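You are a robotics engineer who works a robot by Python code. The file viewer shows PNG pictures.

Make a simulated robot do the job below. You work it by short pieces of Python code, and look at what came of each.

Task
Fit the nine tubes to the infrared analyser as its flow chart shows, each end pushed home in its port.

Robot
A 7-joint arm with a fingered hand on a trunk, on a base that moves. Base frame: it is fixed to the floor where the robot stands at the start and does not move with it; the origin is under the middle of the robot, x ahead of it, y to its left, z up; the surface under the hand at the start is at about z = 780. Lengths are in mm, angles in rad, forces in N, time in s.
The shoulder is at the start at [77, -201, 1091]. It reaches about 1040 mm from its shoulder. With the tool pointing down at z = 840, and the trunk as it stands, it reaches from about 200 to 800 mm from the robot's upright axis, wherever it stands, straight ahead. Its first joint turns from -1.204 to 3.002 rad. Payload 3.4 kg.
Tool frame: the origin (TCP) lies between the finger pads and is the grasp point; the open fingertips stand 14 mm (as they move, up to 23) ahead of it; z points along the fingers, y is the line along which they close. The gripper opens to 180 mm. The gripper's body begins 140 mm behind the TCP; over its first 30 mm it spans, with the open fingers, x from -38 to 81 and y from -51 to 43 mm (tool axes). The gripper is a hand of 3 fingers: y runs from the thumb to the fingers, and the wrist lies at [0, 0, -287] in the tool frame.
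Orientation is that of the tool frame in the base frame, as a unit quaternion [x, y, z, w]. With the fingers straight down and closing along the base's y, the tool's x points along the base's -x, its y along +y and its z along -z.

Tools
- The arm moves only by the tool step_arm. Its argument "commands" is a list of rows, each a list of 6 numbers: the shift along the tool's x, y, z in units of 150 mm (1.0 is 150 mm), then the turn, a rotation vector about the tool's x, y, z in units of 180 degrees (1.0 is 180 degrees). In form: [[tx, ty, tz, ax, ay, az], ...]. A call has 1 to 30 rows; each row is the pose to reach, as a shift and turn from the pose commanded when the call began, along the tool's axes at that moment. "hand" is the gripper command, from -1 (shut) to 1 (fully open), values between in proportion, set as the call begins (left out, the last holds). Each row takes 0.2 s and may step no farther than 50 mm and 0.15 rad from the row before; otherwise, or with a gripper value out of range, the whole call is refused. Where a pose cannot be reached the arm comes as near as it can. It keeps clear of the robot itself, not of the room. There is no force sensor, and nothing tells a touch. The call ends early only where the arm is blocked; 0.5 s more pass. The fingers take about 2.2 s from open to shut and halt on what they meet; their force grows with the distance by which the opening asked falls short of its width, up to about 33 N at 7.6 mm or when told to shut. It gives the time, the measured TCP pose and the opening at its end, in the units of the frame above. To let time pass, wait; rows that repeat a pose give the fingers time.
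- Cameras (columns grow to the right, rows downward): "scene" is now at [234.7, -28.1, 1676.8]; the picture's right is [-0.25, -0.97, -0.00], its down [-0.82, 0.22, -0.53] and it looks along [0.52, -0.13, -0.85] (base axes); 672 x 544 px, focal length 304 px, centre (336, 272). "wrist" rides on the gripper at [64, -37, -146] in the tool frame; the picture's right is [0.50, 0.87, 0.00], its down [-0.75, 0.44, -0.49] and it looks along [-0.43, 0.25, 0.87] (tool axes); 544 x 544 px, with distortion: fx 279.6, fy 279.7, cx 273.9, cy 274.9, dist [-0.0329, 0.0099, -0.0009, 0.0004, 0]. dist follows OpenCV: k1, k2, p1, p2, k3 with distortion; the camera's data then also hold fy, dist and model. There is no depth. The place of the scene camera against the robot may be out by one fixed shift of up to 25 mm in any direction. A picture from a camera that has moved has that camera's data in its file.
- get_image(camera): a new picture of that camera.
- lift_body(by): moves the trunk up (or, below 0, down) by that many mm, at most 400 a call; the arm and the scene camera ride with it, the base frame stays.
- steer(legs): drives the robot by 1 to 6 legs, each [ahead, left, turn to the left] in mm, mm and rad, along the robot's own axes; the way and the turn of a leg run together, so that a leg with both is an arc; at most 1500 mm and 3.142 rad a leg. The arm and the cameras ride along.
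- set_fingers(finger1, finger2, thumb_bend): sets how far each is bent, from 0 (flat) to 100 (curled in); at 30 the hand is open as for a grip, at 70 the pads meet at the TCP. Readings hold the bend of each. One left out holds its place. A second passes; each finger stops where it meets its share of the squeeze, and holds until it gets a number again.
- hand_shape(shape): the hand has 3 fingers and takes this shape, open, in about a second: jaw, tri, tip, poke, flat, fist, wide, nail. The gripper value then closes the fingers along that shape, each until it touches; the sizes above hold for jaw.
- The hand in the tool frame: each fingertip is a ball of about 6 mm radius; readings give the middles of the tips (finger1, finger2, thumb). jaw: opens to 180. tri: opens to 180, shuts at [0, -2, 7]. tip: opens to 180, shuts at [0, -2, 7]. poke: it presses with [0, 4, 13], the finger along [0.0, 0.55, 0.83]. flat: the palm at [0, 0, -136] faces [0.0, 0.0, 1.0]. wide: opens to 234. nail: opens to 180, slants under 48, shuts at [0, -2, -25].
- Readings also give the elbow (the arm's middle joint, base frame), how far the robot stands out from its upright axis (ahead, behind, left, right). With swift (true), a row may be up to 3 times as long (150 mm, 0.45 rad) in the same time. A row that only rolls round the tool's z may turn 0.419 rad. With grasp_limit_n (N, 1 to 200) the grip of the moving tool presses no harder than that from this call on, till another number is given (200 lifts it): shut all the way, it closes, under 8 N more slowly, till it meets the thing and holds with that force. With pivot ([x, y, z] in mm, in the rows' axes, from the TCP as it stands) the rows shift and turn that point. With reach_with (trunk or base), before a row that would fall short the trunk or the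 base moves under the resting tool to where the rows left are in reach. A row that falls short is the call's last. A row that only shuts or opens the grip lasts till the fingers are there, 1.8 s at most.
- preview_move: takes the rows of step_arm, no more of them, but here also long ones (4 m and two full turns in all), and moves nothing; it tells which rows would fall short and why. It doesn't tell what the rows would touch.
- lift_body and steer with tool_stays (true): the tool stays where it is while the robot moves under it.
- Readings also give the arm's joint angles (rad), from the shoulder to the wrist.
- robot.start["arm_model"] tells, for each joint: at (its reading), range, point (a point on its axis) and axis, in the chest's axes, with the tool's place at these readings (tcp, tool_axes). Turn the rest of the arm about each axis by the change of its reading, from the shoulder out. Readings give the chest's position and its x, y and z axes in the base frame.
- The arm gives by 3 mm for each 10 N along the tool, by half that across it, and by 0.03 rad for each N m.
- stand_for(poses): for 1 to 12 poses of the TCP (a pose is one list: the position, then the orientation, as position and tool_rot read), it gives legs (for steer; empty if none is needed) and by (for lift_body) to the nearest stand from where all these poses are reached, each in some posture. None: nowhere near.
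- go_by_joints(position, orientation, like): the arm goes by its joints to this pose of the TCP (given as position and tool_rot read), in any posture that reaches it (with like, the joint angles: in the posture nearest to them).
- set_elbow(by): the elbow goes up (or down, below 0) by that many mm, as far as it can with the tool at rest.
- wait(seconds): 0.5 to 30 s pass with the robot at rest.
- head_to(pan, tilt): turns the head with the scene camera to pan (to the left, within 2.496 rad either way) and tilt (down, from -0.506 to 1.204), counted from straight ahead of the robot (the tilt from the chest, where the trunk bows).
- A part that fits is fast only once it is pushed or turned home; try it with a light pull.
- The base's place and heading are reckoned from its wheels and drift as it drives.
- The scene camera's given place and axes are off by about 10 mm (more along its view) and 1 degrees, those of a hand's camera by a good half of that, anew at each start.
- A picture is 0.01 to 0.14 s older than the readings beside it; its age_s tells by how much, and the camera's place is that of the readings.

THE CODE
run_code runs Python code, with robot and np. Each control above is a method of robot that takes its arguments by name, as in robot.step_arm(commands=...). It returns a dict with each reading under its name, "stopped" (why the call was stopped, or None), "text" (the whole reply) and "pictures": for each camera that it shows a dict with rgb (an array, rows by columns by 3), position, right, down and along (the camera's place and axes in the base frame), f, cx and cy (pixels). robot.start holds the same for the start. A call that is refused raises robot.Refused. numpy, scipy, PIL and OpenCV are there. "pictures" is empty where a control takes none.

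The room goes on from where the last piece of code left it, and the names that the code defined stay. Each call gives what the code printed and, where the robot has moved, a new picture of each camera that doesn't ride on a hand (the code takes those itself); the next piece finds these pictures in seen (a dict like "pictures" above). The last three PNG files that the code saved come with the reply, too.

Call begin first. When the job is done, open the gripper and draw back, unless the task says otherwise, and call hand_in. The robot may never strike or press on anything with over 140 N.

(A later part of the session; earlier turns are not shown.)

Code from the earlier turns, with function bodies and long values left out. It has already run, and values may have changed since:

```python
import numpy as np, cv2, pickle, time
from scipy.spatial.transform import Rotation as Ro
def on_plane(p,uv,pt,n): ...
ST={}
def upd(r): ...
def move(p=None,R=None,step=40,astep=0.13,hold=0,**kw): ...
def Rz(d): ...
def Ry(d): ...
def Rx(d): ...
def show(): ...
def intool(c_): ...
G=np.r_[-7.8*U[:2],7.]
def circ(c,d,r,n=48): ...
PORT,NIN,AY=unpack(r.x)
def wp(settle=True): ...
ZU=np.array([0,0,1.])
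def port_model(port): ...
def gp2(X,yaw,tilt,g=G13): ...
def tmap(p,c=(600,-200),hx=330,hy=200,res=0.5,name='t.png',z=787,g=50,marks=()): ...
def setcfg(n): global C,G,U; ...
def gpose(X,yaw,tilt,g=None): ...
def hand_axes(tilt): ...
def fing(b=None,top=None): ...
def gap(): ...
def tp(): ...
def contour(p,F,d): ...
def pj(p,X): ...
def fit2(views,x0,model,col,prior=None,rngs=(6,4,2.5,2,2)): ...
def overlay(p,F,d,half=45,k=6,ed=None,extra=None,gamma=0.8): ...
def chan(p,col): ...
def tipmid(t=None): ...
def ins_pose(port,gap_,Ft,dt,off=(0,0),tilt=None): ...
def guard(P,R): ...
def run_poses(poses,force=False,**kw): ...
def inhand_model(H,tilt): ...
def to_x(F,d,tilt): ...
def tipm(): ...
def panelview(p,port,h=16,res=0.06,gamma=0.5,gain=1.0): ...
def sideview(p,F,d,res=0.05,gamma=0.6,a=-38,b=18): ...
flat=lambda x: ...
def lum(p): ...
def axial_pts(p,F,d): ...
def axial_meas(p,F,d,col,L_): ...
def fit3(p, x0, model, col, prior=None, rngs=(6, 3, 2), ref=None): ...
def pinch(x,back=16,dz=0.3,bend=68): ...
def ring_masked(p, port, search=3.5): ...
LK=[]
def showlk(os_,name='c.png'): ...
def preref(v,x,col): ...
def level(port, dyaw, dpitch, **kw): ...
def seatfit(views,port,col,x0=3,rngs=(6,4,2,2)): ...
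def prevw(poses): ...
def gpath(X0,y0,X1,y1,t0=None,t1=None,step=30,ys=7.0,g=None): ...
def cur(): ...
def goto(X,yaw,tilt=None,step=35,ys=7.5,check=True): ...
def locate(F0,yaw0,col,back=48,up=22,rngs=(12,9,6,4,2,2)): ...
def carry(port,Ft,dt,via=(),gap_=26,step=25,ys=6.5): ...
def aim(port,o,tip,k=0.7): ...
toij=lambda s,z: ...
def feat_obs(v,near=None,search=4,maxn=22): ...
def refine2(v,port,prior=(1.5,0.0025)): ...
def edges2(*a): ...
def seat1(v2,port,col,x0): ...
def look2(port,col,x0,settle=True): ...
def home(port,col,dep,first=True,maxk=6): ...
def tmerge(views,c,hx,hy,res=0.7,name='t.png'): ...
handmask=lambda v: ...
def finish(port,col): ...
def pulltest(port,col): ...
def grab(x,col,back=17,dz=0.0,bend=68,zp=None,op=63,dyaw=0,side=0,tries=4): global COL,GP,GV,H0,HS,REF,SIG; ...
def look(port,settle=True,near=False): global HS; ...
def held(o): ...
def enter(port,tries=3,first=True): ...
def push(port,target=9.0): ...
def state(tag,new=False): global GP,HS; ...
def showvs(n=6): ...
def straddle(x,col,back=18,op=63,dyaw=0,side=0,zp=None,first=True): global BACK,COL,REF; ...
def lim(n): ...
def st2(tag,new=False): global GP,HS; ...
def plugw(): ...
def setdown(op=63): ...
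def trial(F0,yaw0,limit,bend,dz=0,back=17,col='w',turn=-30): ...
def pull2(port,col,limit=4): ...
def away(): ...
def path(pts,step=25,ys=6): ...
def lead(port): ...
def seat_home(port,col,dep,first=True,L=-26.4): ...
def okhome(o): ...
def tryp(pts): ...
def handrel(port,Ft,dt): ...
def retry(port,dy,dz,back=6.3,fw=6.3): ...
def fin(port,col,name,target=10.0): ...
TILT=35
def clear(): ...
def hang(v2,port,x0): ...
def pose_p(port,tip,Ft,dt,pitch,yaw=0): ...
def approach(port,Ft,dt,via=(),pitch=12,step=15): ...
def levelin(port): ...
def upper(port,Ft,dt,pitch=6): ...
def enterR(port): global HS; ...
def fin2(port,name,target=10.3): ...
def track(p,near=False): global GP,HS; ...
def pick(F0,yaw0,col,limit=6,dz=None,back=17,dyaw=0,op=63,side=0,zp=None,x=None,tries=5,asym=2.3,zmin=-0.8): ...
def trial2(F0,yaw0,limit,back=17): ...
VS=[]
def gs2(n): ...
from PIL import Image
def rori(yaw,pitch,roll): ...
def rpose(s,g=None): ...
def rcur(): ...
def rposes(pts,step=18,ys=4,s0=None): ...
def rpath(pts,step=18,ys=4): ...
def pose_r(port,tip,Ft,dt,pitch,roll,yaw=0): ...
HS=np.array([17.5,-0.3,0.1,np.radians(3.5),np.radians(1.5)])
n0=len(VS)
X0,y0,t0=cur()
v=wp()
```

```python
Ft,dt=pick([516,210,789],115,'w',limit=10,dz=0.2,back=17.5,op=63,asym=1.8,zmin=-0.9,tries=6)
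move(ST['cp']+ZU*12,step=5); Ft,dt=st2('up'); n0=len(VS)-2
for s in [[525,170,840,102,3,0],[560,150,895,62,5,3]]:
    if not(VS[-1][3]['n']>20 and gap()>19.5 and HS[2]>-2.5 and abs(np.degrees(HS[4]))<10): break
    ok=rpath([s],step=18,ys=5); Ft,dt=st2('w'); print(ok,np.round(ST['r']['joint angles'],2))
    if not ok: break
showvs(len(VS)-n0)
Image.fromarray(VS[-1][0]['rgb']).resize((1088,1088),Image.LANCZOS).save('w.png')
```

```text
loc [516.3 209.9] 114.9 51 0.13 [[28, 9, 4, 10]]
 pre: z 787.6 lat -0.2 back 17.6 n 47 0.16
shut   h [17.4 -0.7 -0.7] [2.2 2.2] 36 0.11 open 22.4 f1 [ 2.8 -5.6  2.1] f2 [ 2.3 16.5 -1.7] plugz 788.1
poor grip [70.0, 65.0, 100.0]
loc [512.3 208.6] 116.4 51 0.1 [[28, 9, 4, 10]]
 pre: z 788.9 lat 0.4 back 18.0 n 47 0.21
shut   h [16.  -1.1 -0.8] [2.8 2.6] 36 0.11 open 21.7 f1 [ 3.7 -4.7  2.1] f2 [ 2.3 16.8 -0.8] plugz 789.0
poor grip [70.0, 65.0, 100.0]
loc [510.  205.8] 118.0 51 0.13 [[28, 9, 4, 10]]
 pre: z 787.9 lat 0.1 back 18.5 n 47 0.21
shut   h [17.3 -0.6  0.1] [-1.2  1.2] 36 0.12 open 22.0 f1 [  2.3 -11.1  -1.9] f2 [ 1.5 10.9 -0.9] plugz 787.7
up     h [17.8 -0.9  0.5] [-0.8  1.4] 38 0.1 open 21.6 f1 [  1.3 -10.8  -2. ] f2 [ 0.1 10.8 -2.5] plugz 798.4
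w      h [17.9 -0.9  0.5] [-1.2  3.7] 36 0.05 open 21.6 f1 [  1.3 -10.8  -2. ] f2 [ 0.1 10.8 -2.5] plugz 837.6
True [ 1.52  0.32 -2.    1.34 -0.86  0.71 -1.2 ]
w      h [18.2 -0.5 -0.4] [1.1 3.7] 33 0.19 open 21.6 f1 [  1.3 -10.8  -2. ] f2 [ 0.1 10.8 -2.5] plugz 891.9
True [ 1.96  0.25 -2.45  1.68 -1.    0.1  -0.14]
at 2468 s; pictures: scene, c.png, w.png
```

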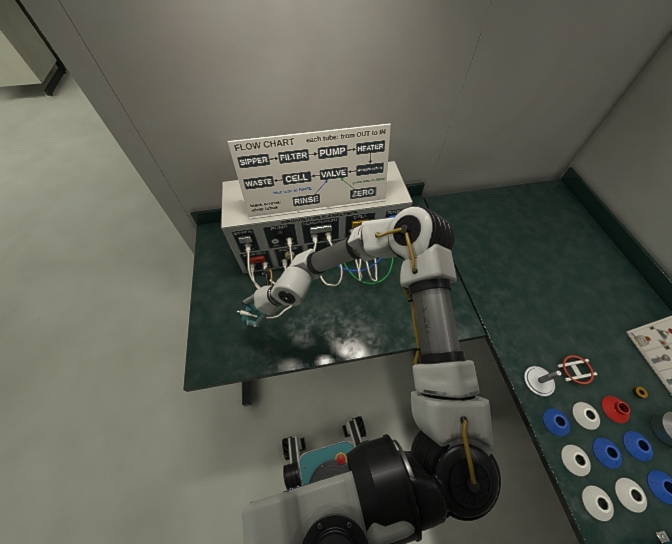

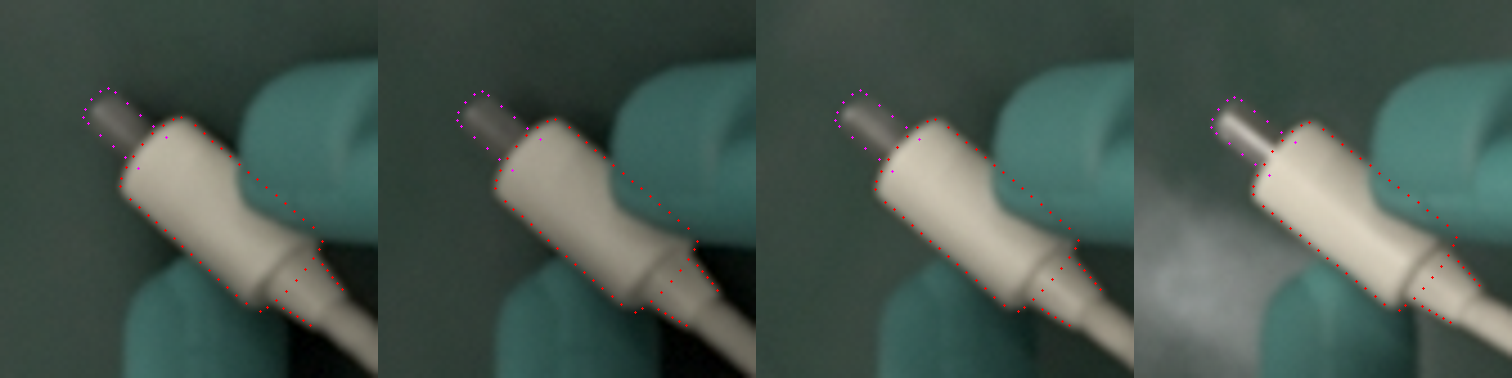

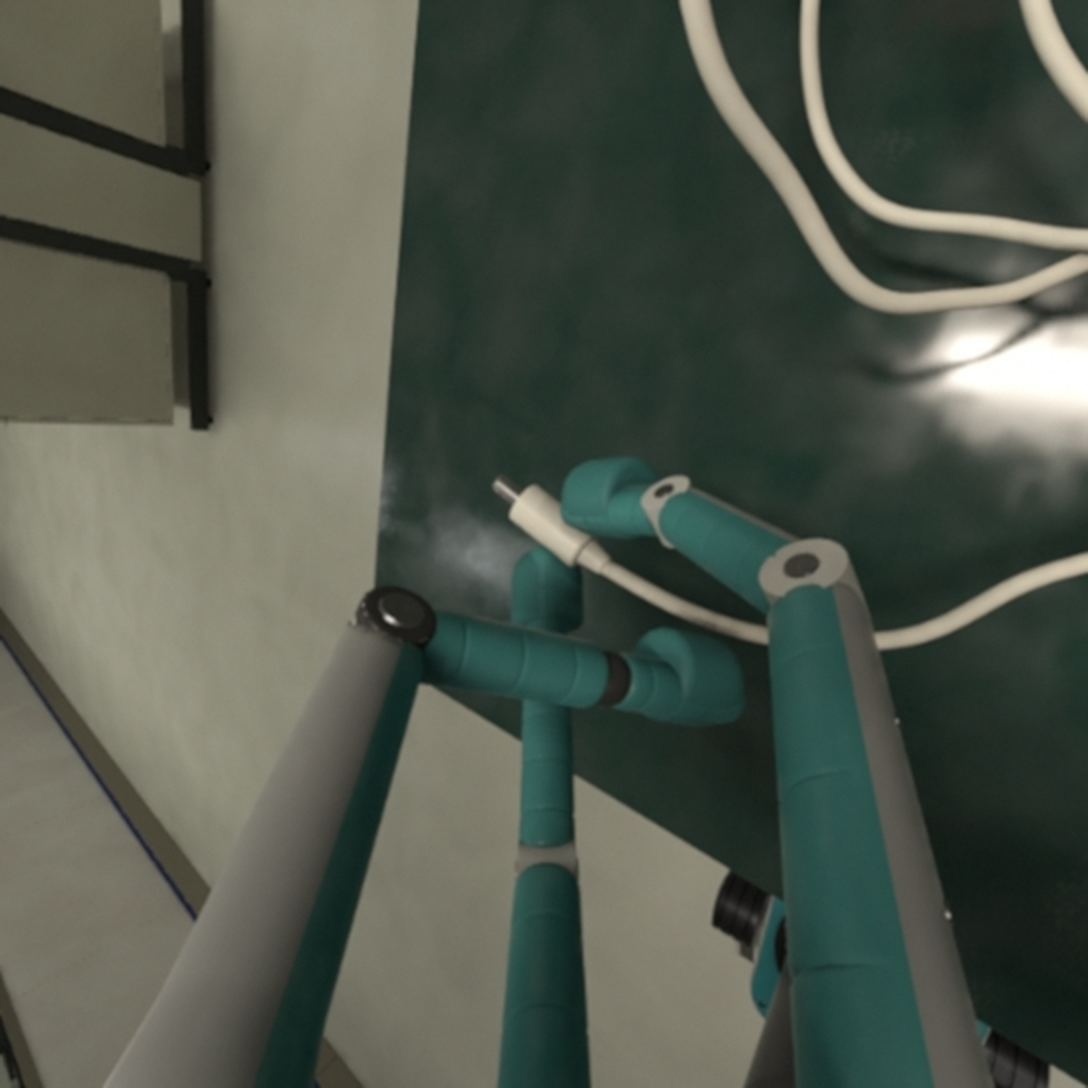

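```python
n0=len(VS)
upd(robot.set_elbow(by=-90)); print(np.round(ST['r']['joint angles'],2),ST['r']['elbow'],ST['r']['stopped'],(np.array(ST['r']['position'])-ST['cp']).round(1))
for s in [[590,125,930,42,3,0],[640,75,962,16,6,10]]:
    ok=rpath([s],step=16,ys=3.5); Ft,dt=st2('w'); print(ok,np.round(ST['r']['joint angles'],2))
    if not(ok and gap()>19.5 and HS[2]>-2.5 and abs(np.degrees(HS[4]))<10): break
showvs(len(VS)-n0)
Image.fromarray(VS[-1][0]['rgb']).resize((1088,1088),Image.LANCZOS).save('w.png')
# finger 1 joints in the tool frame
g=intool(VS[-1][0]); nrm=np.array([-0.504,0.863,0]); t1=np.array(ST['r']['fingertips'][0]); A=hand_axes(TILT)
for uv in [(332,245),(400,283)]:
    X=on_plane(g,uv,t1,nrm); print(X.round(0),((X-G)@A).round(0))
```

```text
[ 1.72  0.42 -2.01  1.66 -1.57  0.48  0.19] [393.1, -330.8, 1268.0] None [-0.1  0.1 -0.3]
w      h [17.9 -0.6 -0.2] [2.2 4.5] 31 0.12 open 21.6 f1 [  1.3 -10.8  -2. ] f2 [ 0.1 10.8 -2.5] plugz 926.9
True [ 1.85  0.34 -2.01  1.73 -1.94  0.69  0.91]
w      h [18.2 -0.2 -0.7] [1.8 5. ] 31 0.15 open 21.6 f1 [  1.3 -10.8  -2. ] f2 [ 0.1 10.8 -2.5] plugz 958.6
True [ 1.87  0.43 -1.94  1.75 -2.06  0.83  1.37]
[33. 20. -6.] [-18. -33.   3.]
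[ 47.  28. -59.] [-55. -47.  42.]
at 2475 s; pictures: scene, c.png, w.png
```

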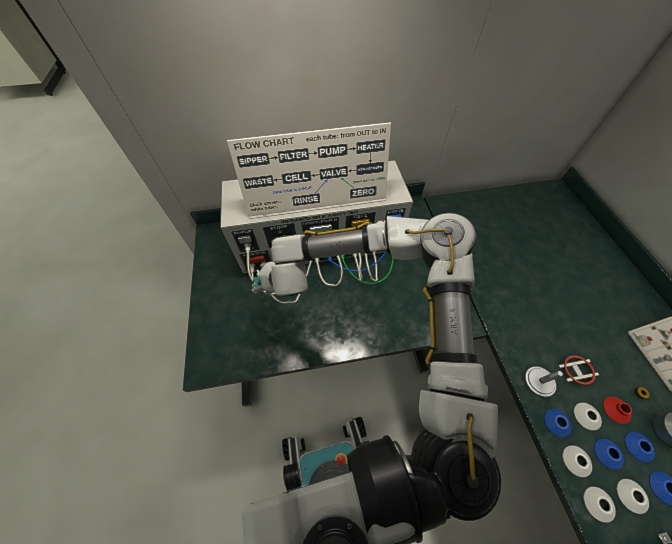

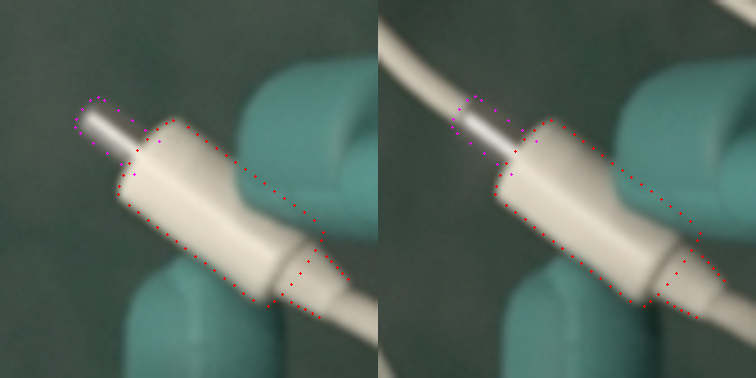

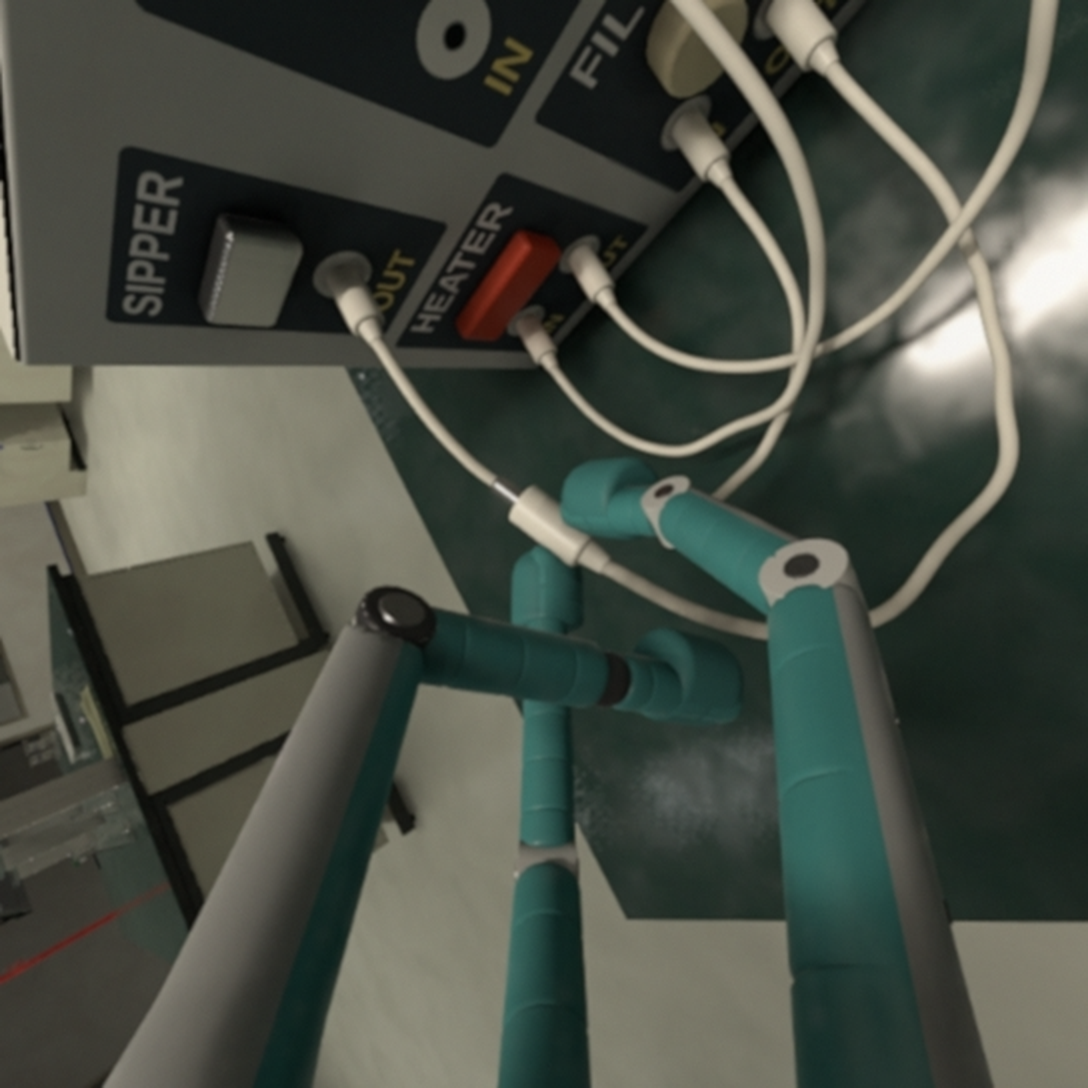

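```python
n0=len(VS)
for s in [[685,35,965,0,6,22],[718,17,957,-6,3,25]]:
    ok=rpath([s],step=16,ys=4); Ft,dt=st2('w'); print(ok,np.round(ST['r']['joint angles'],2))
    if not(ok and gap()>19.5 and HS[2]>-2.5 and abs(np.degrees(HS[4]))<10): break
showvs(len(VS)-n0)
Image.fromarray(VS[-1][0]['rgb']).resize((1088,1088),Image.LANCZOS).save('w.png')
```

```text
w      h [18.1 -0.2 -0.5] [-0.4  7.8] 29 0.13 open 21.6 f1 [  1.3 -10.8  -2. ] f2 [ 0.1 10.8 -2.5] plugz 962.8
True [ 1.78  0.53 -1.87  1.72 -2.16  0.82  1.62]
w      h [18.  -0.5 -1.2] [-1.1 10.4] 29 0.18 open 21.2 f1 [  1.4 -10.4  -2. ] f2 [ 0.1 10.8 -2.5] plugz 952.6
True [ 1.74  0.53 -1.85  1.6  -2.09  0.79  1.6 ]
at 2480 s; pictures: scene, c.png, w.png
```

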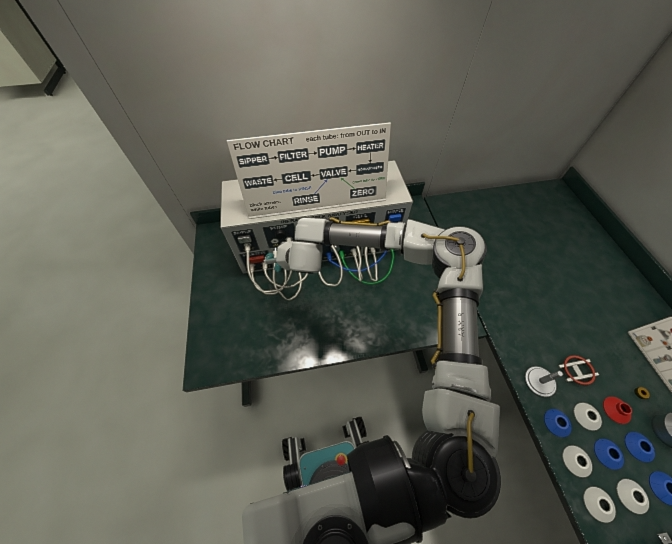

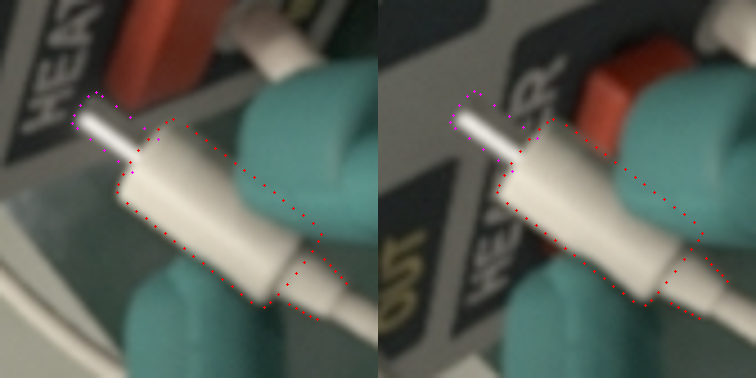

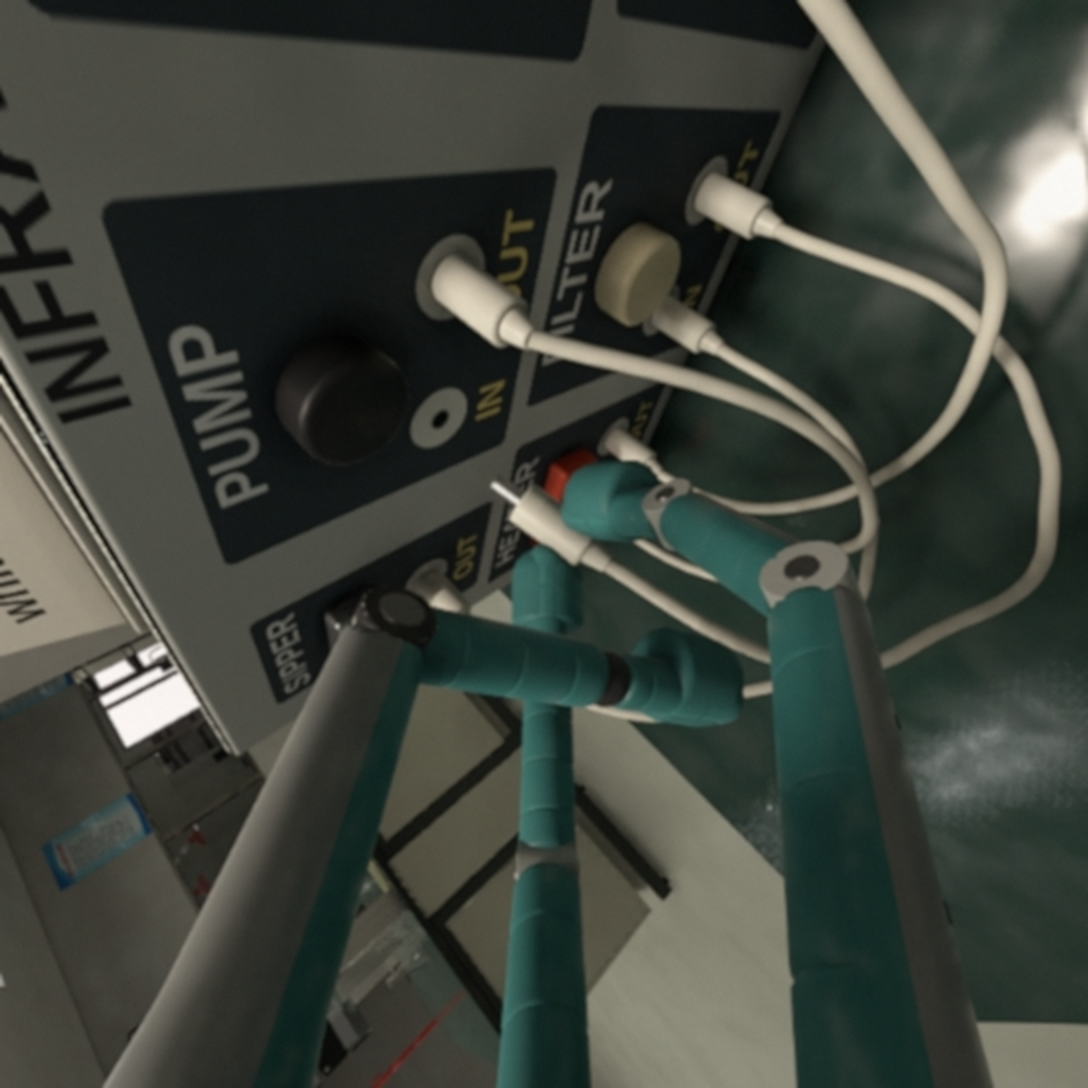

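```python
n0=len(LK)
P,R=pose_r('PUMP_I',-28,Ft,dt,8,40); move(P,R,step=10,astep=0.09)
P,R=pose_r('PUMP_I',-11,Ft,dt,7,40); move(P,R,step=8,astep=0.05)
o=look('PUMP_I'); print(clear(),np.round(ST['r']['joint angles'],2),rcur().round(1))
im=overlay(o['v'],o['v']['tp']+o['v']['tR']@o['Ft'],o['v']['tR']@o['dt'],half=42,k=10,gamma=0.6,extra=circ(PORT['PUMP_I'],NIN,12.7,36)); im.save('c.png')
Image.fromarray(o['v']['rgb']).resize((1088,1088),Image.LANCZOS).save('w.png')
```

```text
h [18.3 -0.6 -2.7] [-1.6 17.8] 20 0.19 ax -0.0 | tip [-10.9   1.5   1. ] [ 5.  12.2] n 18 give [ 0.  -0.6 -0.5] open 20.0
knuckle 43.5 cam 71.2 tilt 41.9 [ 1.57  0.65 -1.79  1.4  -1.48  0.44  0.86] [740.5  12.1 954.2   3.2  -0.3  39.6]
at 2483 s; pictures: scene, c.png, w.png
```

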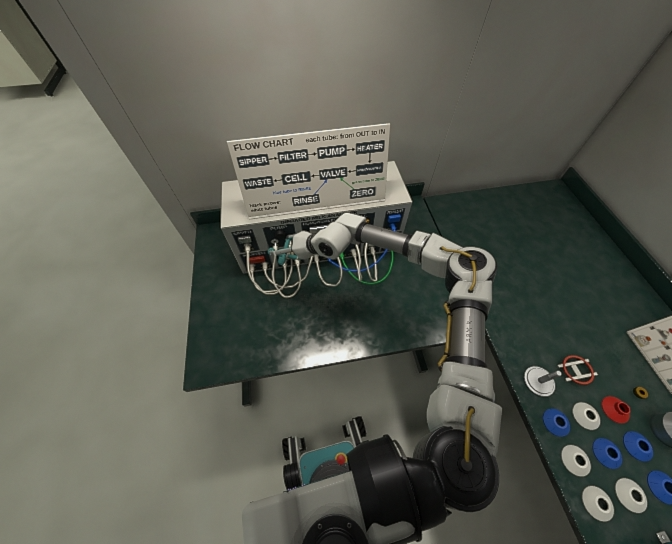

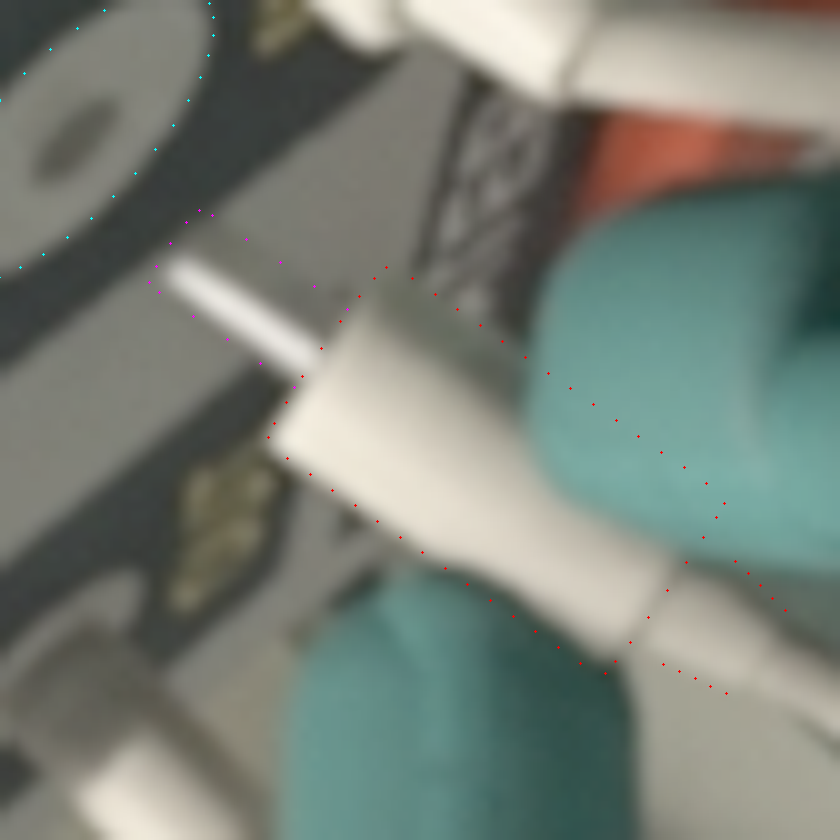

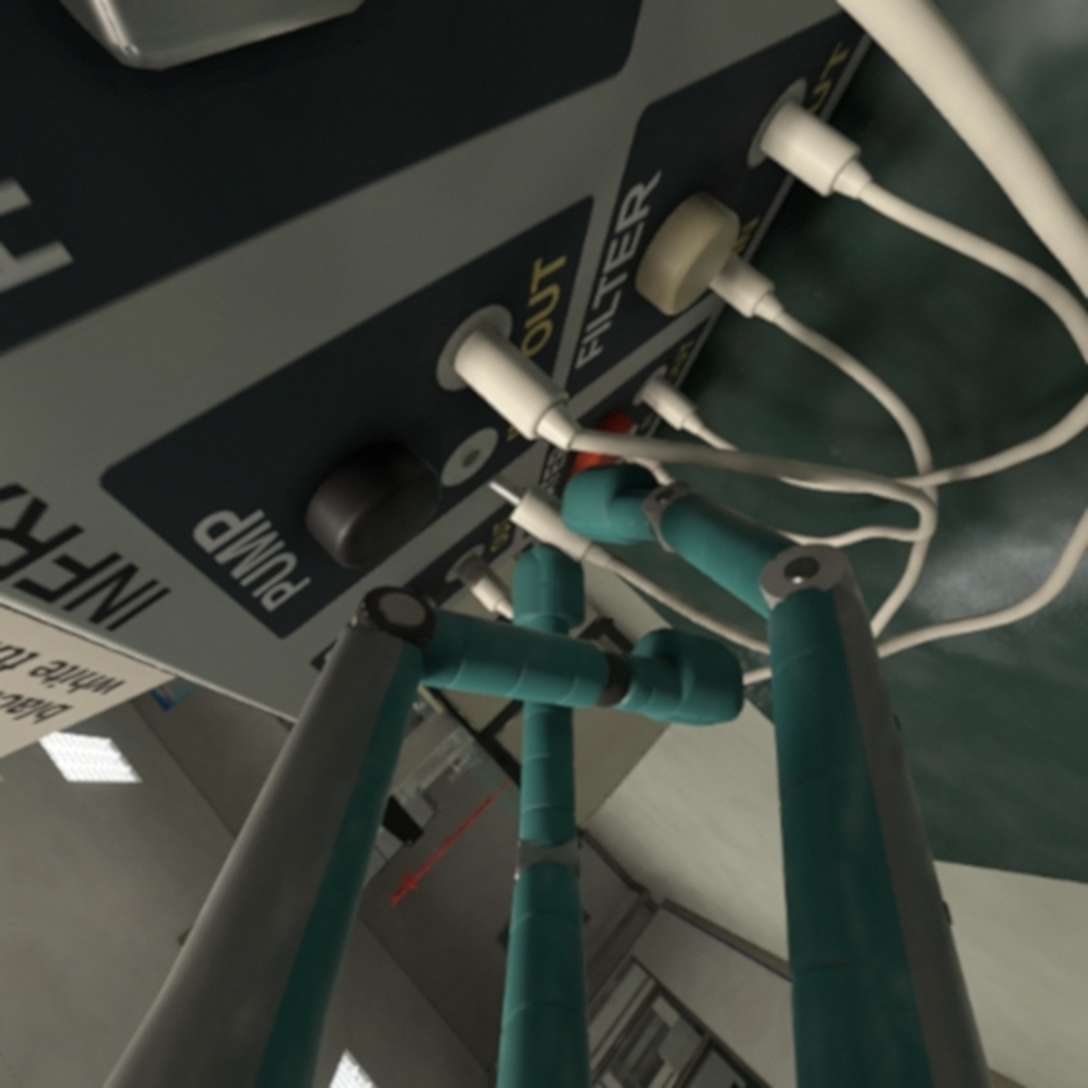

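```python
n0=len(VS)
ps=rposes([[722,18,958,-2,8,32],[670,50,962,4,8,16],[620,105,935,30,3,4],[570,150,880,65,-4,0],[530,178,825,100,-8,0]],step=18,ys=4.5)
ok=run_poses(ps); Ft,dt=st2('back'); print(ok); show()
Image.fromarray(VS[-1][0]['rgb']).resize((1088,1088),Image.LANCZOS).save('w.png')
```

```text
back   h [20.2 -1.  -7. ] [-1.8 21. ] 30 0.21 open 18.4 f1 [ 0.7 -8.9 -2.8] f2 [ 0.3  9.4 -1.4] plugz 815.0
True
p [530.2 181.1 834. ] z [-0.078  0.446 -0.892] w 51.3 bend [67.0, 68.0, 100.0] tips [[8.9, 8.0, 9.7], [-9.4, 7.6, 8.3], [-0.2, 53.2, -38.1]] q [1.457, 0.23, -1.838, 1.264, -1.251, 0.902, -0.866] elbow [406.7, -255.1, 1185.8] t 2490.1
at 2490 s; pictures: scene, w.png
```

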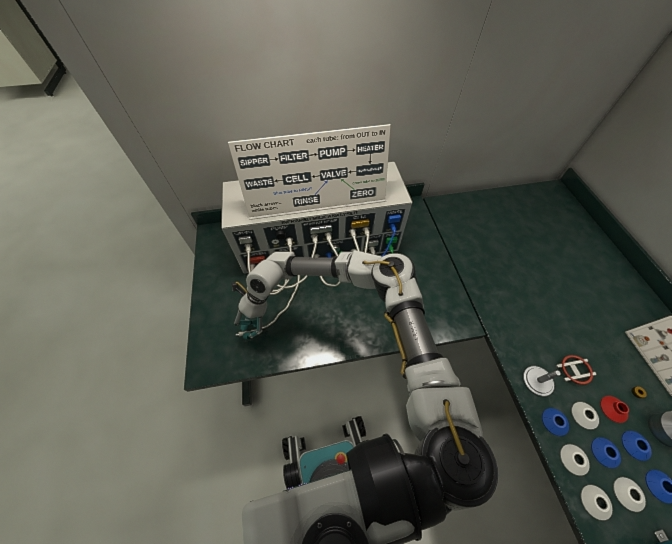

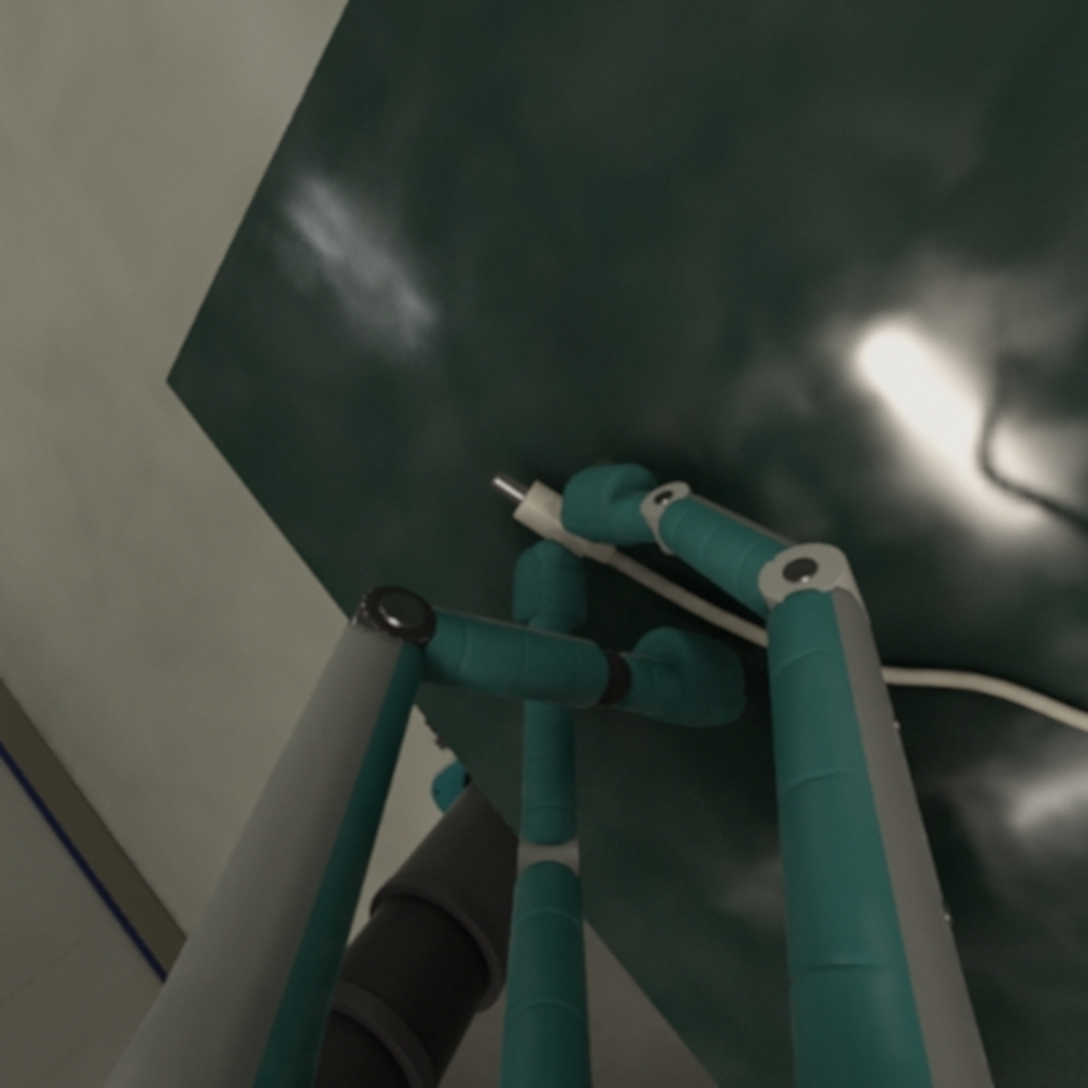

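```python
rpath([[530,186,800,104,-12,0]],step=8,ys=4); fing(63); move(ST['cp']+ZU*20,step=10)
path([[540,160,815,105,35]],step=15,ys=5)
v=wp(); tmap(v,(545,175),90,70,0.2)
```

```text
at 2495 s; pictures: scene, t.png
```

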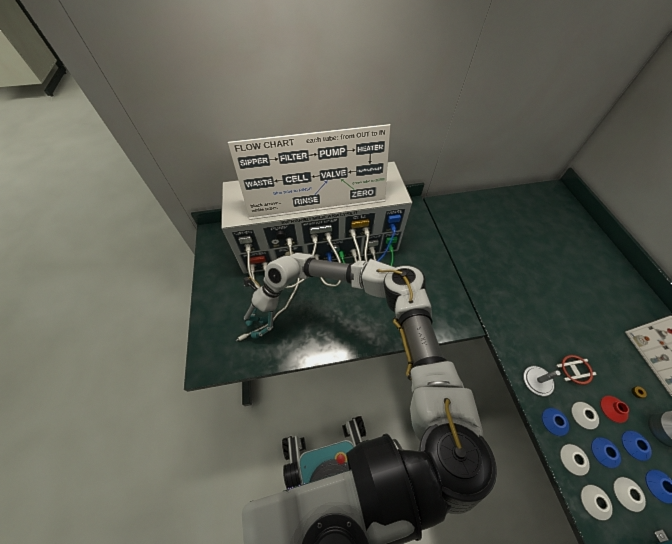

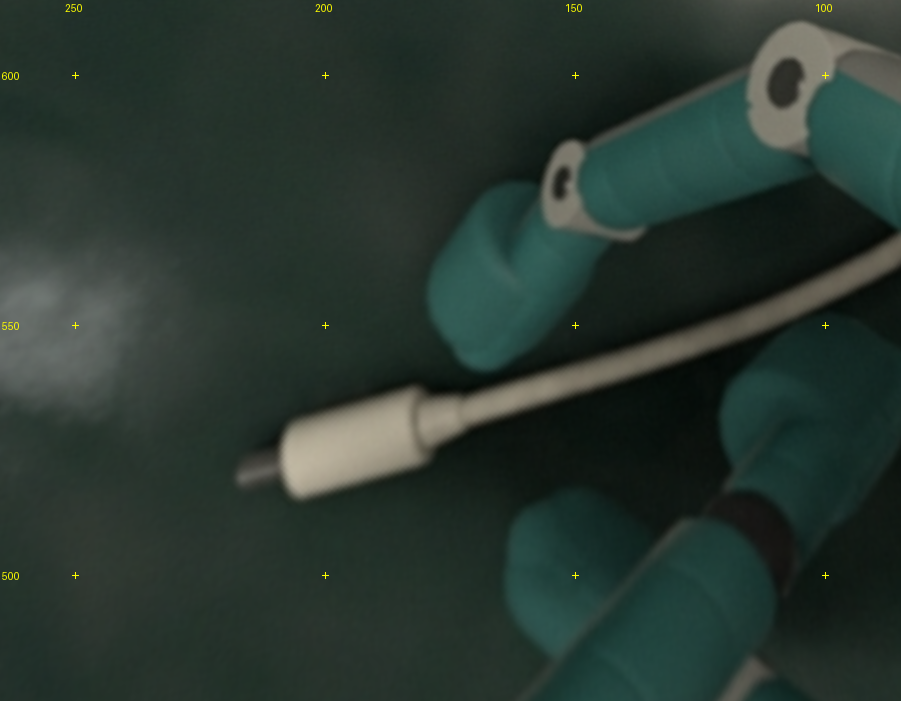

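```python
from scipy.optimize import least_squares as LS
from scipy.integrate import solve_ivp
def rod(u,p0,R0,L,w,gj,n=40):
    # shoot: u=(force, moment) at the start; EI=1, lengths in units of 100 mm
    F,M=u[:3].copy(),u[3:].copy(); p=p0.copy(); R=R0.copy(); h=L/n; P=[p.copy()]
    for i in range(n):
        t=R[:,0]; Mm=M-np.cross(t,F)*h/2; k=Mm+(1/gj-1)*(Mm@t)*t
        Rm=Ro.from_rotvec(k*h/2).as_matrix()@R; tm=Rm[:,0]; Fm=F+np.array([0,0,w])*h/2
        k=Mm+(1/gj-1)*(Mm@tm)*tm
        R=Ro.from_rotvec(k*h).as_matrix()@R; p=p+tm*h; M=M-np.cross(tm,Fm)*h; F=F+np.array([0,0,w])*h; P.append(p.copy())
    return p,R,F,M,np.array(P)
def solve(u,p0,R0,p1,R1,w,gj=0.8,L=3.28):
    def f(u):
        p,R,F,M,_=rod(u,p0,R0,L,w,gj,20); return np.r_[p-p1,Ro.from_matrix(R@R1.T).as_rotvec()]
    r=LS(f,u); return r.x,r.cost
def study(dy,dz,w):
    p0=np.zeros(3); R0=Rz(180); u=np.array([0,0,0,0,0,-np.pi/3.28])
    pA=np.array([0,2.088,0]); pB=np.array([0,dy,dz])/100
    for a in np.linspace(0,1,7)[1:]: u,c=solve(u,p0,R0,pA+(pB-pA)*a,np.eye(3),w*a)
    out=[]
    for rs in ([0,15,30,45],[-15,-30,-45]):
        uu=u.copy()
        for r in rs:
            R1=Rx(r); uu,c=solve(uu,p0,R0,pB,R1,w); p,R,F,M,P=rod(uu,p0,R0,3.28,w,0.8,20)
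            Mp=-(M-np.cross(np.array([0.17,0,0]),F)); Fh=-F@R1; Mh=Mp@R1
            R2=R1@Ry(-10); u2,c=solve(uu,p0,R0,pB,R2,w); _,_,F2,M2,_=rod(u2,p0,R0,3.28,w,0.8,20); Mh2=-(M2-np.cross(R2[:,0]*0.17,F2))@R2
            out.append((r,round(-Mh[1],2),round(-Mh2[1],2),round(Mh[2],2),round(Mh[0],2),Fh.round(2).tolist(),(P[np.argmin(P[:,0])]*100).round().tolist(),round(c,5)))
    for o_ in sorted(out): print(o_)
for w in (0.5,1.5):
    print('w',w,'W4'); study(109,125,w); print('W3'); study(65,125,w)
```

```text
w 0.5 W4
(-45, np.float64(0.49), np.float64(0.13), np.float64(-0.85), np.float64(0.6), [-0.14, 1.28, 0.39], [-119.0, 66.0, 47.0], np.float64(0.0))
(-30, np.float64(0.67), np.float64(0.34), np.float64(-0.67), np.float64(0.53), [-0.15, 1.26, 0.07], [-119.0, 66.0, 47.0], np.float64(0.0))
(-15, np.float64(0.78), np.float64(0.51), np.float64(-0.45), np.float64(0.47), [-0.17, 1.17, -0.22], [-119.0, 66.0, 47.0], np.float64(0.0))
(0, np.float64(0.84), np.float64(0.62), np.float64(-0.22), np.float64(0.41), [-0.18, 1.03, -0.46], [-119.0, 65.0, 48.0], np.float64(0.0))
(15, np.float64(0.83), np.float64(0.65), np.float64(0.01), np.float64(0.35), [-0.19, 0.83, -0.64], [-119.0, 65.0, 48.0], np.float64(0.0))
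(30, np.float64(0.76), np.float64(0.62), np.float64(0.23), np.float64(0.28), [-0.2, 0.62, -0.76], [-119.0, 65.0, 48.0], np.float64(0.0))
(45, np.float64(0.64), np.float64(0.5), np.float64(0.4), np.float64(0.22), [-0.21, 0.4, -0.82], [-119.0, 65.0, 48.0], np.float64(0.0))
W3
(-45, np.float64(-0.03), np.float64(-0.38), np.float64(-0.94), np.float64(0.69), [-0.21, 1.19, 0.96], [-126.0, 45.0, 49.0], np.float64(0.0))
(-30, np.float64(0.19), np.float64(-0.14), np.float64(-0.87), np.float64(0.63), [-0.23, 1.3, 0.64], [-126.0, 44.0, 49.0], np.float64(0.0))
(-15, np.float64(0.37), np.float64(0.08), np.float64(-0.75), np.float64(0.57), [-0.24, 1.34, 0.31], [-126.0, 44.0, 50.0], np.float64(0.0))
(0, np.float64(0.51), np.float64(0.27), np.float64(-0.6), np.float64(0.51), [-0.25, 1.31, 0.01], [-126.0, 44.0, 50.0], np.float64(0.0))
(15, np.float64(0.6), np.float64(0.42), np.float64(-0.42), np.float64(0.45), [-0.27, 1.21, -0.26], [-126.0, 44.0, 50.0], np.float64(0.0))
(30, np.float64(0.64), np.float64(0.5), np.float64(-0.24), np.float64(0.39), [-0.28, 1.07, -0.48], [-126.0, 43.0, 51.0], np.float64(0.0))
(45, np.float64(0.63), np.float64(0.51), np.float64(-0.07), np.float64(0.33), [-0.29, 0.89, -0.65], [-126.0, 43.0, 51.0], np.float64(0.0))
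w 1.5 W4
(-45, np.float64(1.37), np.float64(1.01), np.float64(-1.87), np.float64(0.56), [-0.36, 2.73, -1.02], [-107.0, 72.0, 9.0], np.float64(0.0))
(-30, np.float64(1.76), np.float64(1.42), np.float64(-1.43), np.float64(0.5), [-0.39, 2.31, -1.66], [-108.0, 71.0, 10.0], np.float64(0.0))
(-15, np.float64(2.02), np.float64(1.72), np.float64(-0.92), np.float64(0.44), [-0.43, 1.74, -2.16], [-108.0, 71.0, 11.0], np.float64(0.0))
(0, np.float64(2.14), np.float64(1.88), np.float64(-0.36), np.float64(0.38), [-0.46, 1.07, -2.47], [-108.0, 71.0, 11.0], np.float64(0.0))
(15, np.float64(2.12), np.float64(1.89), np.float64(0.19), np.float64(0.32), [-0.5, 0.37, -2.6], [-109.0, 71.0, 12.0], np.float64(0.0))
(30, np.float64(1.96), np.float64(1.76), np.float64(0.71), np.float64(0.26), [-0.53, -0.33, -2.53], [-109.0, 71.0, 12.0], np.float64(0.0))
(45, np.float64(1.68), np.float64(1.49), np.float64(1.17), np.float64(0.2), [-0.56, -0.97, -2.28], [-109.0, 71.0, 13.0], np.float64(0.0))
W3
(-45, np.float64(0.79), np.float64(0.44), np.float64(-2.0), np.float64(0.65), [-0.55, 2.75, -0.35], [-115.0, 55.0, 12.0], np.float64(0.0))
(-30, np.float64(1.24), np.float64(0.9), np.float64(-1.68), np.float64(0.59), [-0.59, 2.47, -1.03], [-116.0, 54.0, 13.0], np.float64(0.0))
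(-15, np.float64(1.57), np.float64(1.27), np.float64(-1.27), np.float64(0.53), [-0.63, 2.04, -1.59], [-116.0, 54.0, 13.0], np.float64(0.0))
(0, np.float64(1.79), np.float64(1.52), np.float64(-0.8), np.float64(0.47), [-0.67, 1.49, -2.0], [-117.0, 53.0, 14.0], np.float64(0.0))
(15, np.float64(1.88), np.float64(1.65), np.float64(-0.3), np.float64(0.42), [-0.71, 0.87, -2.24], [-117.0, 53.0, 15.0], np.float64(0.0))
(30, np.float64(1.83), np.float64(1.64), np.float64(0.19), np.float64(0.36), [-0.75, 0.23, -2.3], [-118.0, 53.0, 16.0], np.float64(0.0))
(45, np.float64(1.66), np.float64(1.5), np.float64(0.64), np.float64(0.3), [-0.78, -0.38, -2.19], [-118.0, 61.0, 30.0], np.float64(0.0))
at 2495 s; pictures: none, as the robot has not moved
```

```python
rpath([[545,160,860,95,0,0]],step=25,ys=5)
for s in [[590,130,930,45,0,-3],[640,75,965,16,5,-15],[685,35,968,0,5,-25],[735,16,960,-4,0,-30]]:
    ok=rpath([s],step=22,ys=5); print(ok,np.round(ST['r']['joint angles'],2),np.round(ST['r']['elbow']))
    if not ok: break
print(prevw(rposes([[765,12,955,-4,-6,-30]],120,30)))
v=wp(); v2,n=refine2(v,'PUMP_I'); print(n,v2['tp']-v['tp'],v2['fitmed'],v['tp']-ST['cp'])
Image.fromarray(v['rgb']).resize((1088,1088),Image.LANCZOS).save('w.png')
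```

```text
True [ 1.78  0.32 -1.96  1.68 -1.91  0.76  0.77] [ 397. -293. 1317.]
True [ 1.84  0.14 -1.96  1.63 -2.12  1.23  1.33] [ 405. -224. 1348.]
True [ 1.81 -0.01 -2.    1.32 -2.05  1.44  1.31] [ 406. -169. 1336.]
True [ 1.73 -0.09 -1.99  0.97 -1.99  1.44  1.05] [ 405. -134. 1303.]
every row is in reach
23 [ 0.273 -0.515 -1.064] 0.06784882202123299 [-0.424  0.652 -0.364]
at 2506 s; pictures: scene, w.png
```

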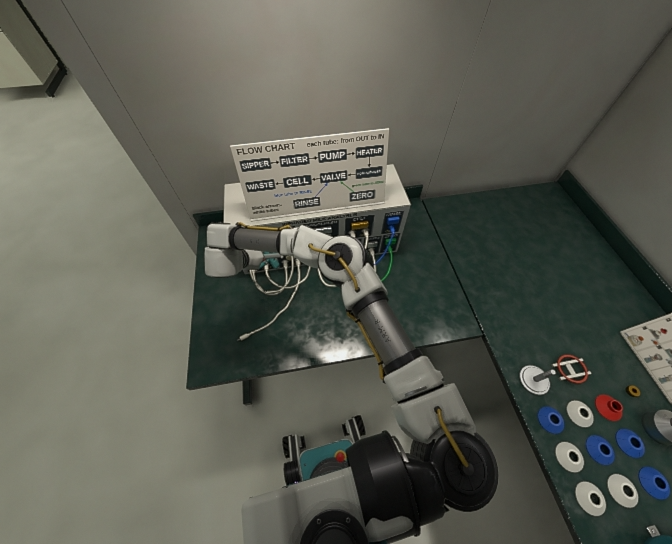

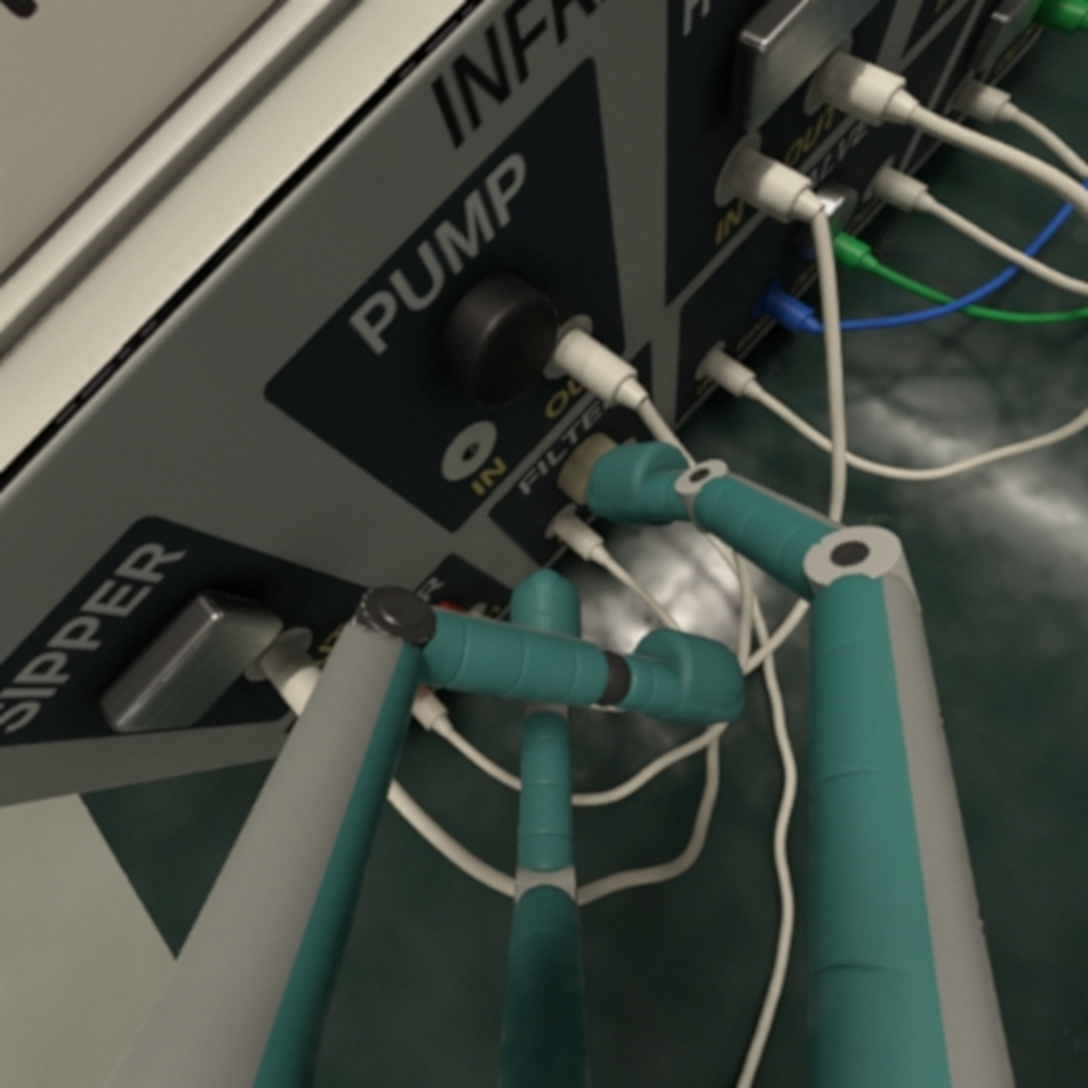

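```python
ok=rpath([[685,35,975,0,3,-20],[630,85,970,20,0,-8],[575,140,925,55,-4,0],[545,160,860,100,0,0]],step=25,ys=6); print(ok,np.round(ST['r']['joint angles'],2))
Ft,dt=pick([524,205,789],105,'w',limit=13,dz=0.1,back=18.5,op=63,asym=1.8,zmin=-0.45,tries=7)
move(ST['cp']+ZU*12,step=5); Ft,dt=st2('up'); showvs(2)
```

```text
True [ 1.35  0.34 -1.68  1.27 -1.21  0.93 -1.02]
loc [525.  204.8] 105.9 51 0.13 [[28, 9, 4, 10]]
 pre: z 788.0 lat 0.3 back 18.4 n 47 0.16
shut   h [19.1 -0.7 -0.9] [2.1 0.5] 35 0.04 open 21.2 f1 [ 2.6 -9.9 -0.4] f2 [ 1.6 11.3 -1.2] plugz 788.6
poor grip [68.0, 67.0, 100.0]
loc [522.6 206. ] 109.0 51 0.14 [[28, 9, 4, 10]]
 pre: z 788.4 lat -1.1 back 20.6 n 48 0.26
shut   h [19.  -0.2  0.4] [-0.6  0.2] 37 0.15 open 21.5 f1 [  2.8 -11.9  -1.8] f2 [ 2.6  9.6 -1. ] plugz 788.6
up     h [18.9 -0.3  0.4] [-0.9  0.3] 37 0.13 open 21.4 f1 [  2.1 -11.7  -2.7] f2 [ 2.4  9.7 -1.5] plugz 798.8
at 2530 s; pictures: scene, c.png
```

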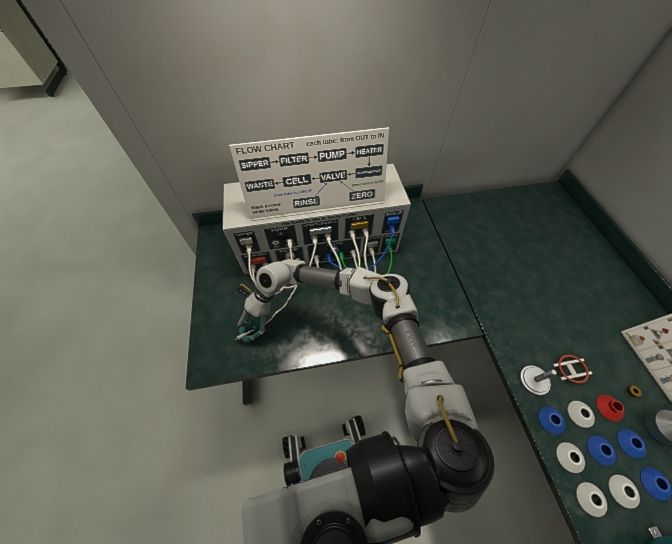

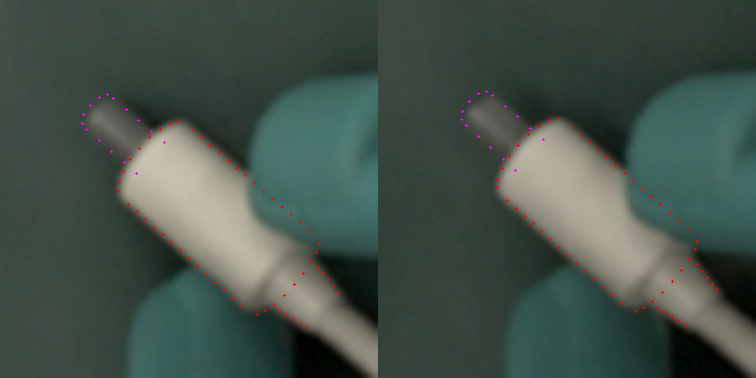

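```python
n0=len(VS)
for ss in [[[535,170,850,98,2,0],[590,130,930,45,2,-5]],[[640,75,965,16,8,-17],[685,35,966,0,9,-27]],[[716,17,957,-5,6,-32]]]:
    ok=rpath(ss,step=20,ys=5); Ft,dt=st2('w'); print(ok,np.round(ST['r']['joint angles'],2))
    if not(ok and gap()>19.5 and HS[2]>-2.5 and abs(np.degrees(HS[4]))<10): break
showvs(len(VS)-n0)
Image.fromarray(VS[-1][0]['rgb']).resize((1088,1088),Image.LANCZOS).save('w.png')
```

```text
w      h [18.8 -0.2  0.3] [-0.3  2.3] 30 0.12 open 21.4 f1 [  2.1 -11.7  -2.7] f2 [ 2.4  9.7 -1.5] plugz 928.4
True [ 1.66  0.36 -1.83  1.71 -2.06  0.86  0.78]
w      h [18.9 -0.5  0.4] [-4.8  4.1] 32 0.15 open 21.3 f1 [  1.  -11.5  -3.4] f2 [ 2.4  9.7 -1.5] plugz 964.5
True [ 1.68  0.01 -1.87  1.35 -2.28  1.58  1.32]
w      h [19.1 -0.1 -0.9] [-24.9  23.6] 3 0.19 open 8.7 f1 [-0.6 -5.1 -1.1] f2 [1.4 3.2 0.8] plugz 955.2
True [ 1.63 -0.07 -1.87  1.09 -2.24  1.59  1.17]
at 2540 s; pictures: scene, c.png, w.png
```

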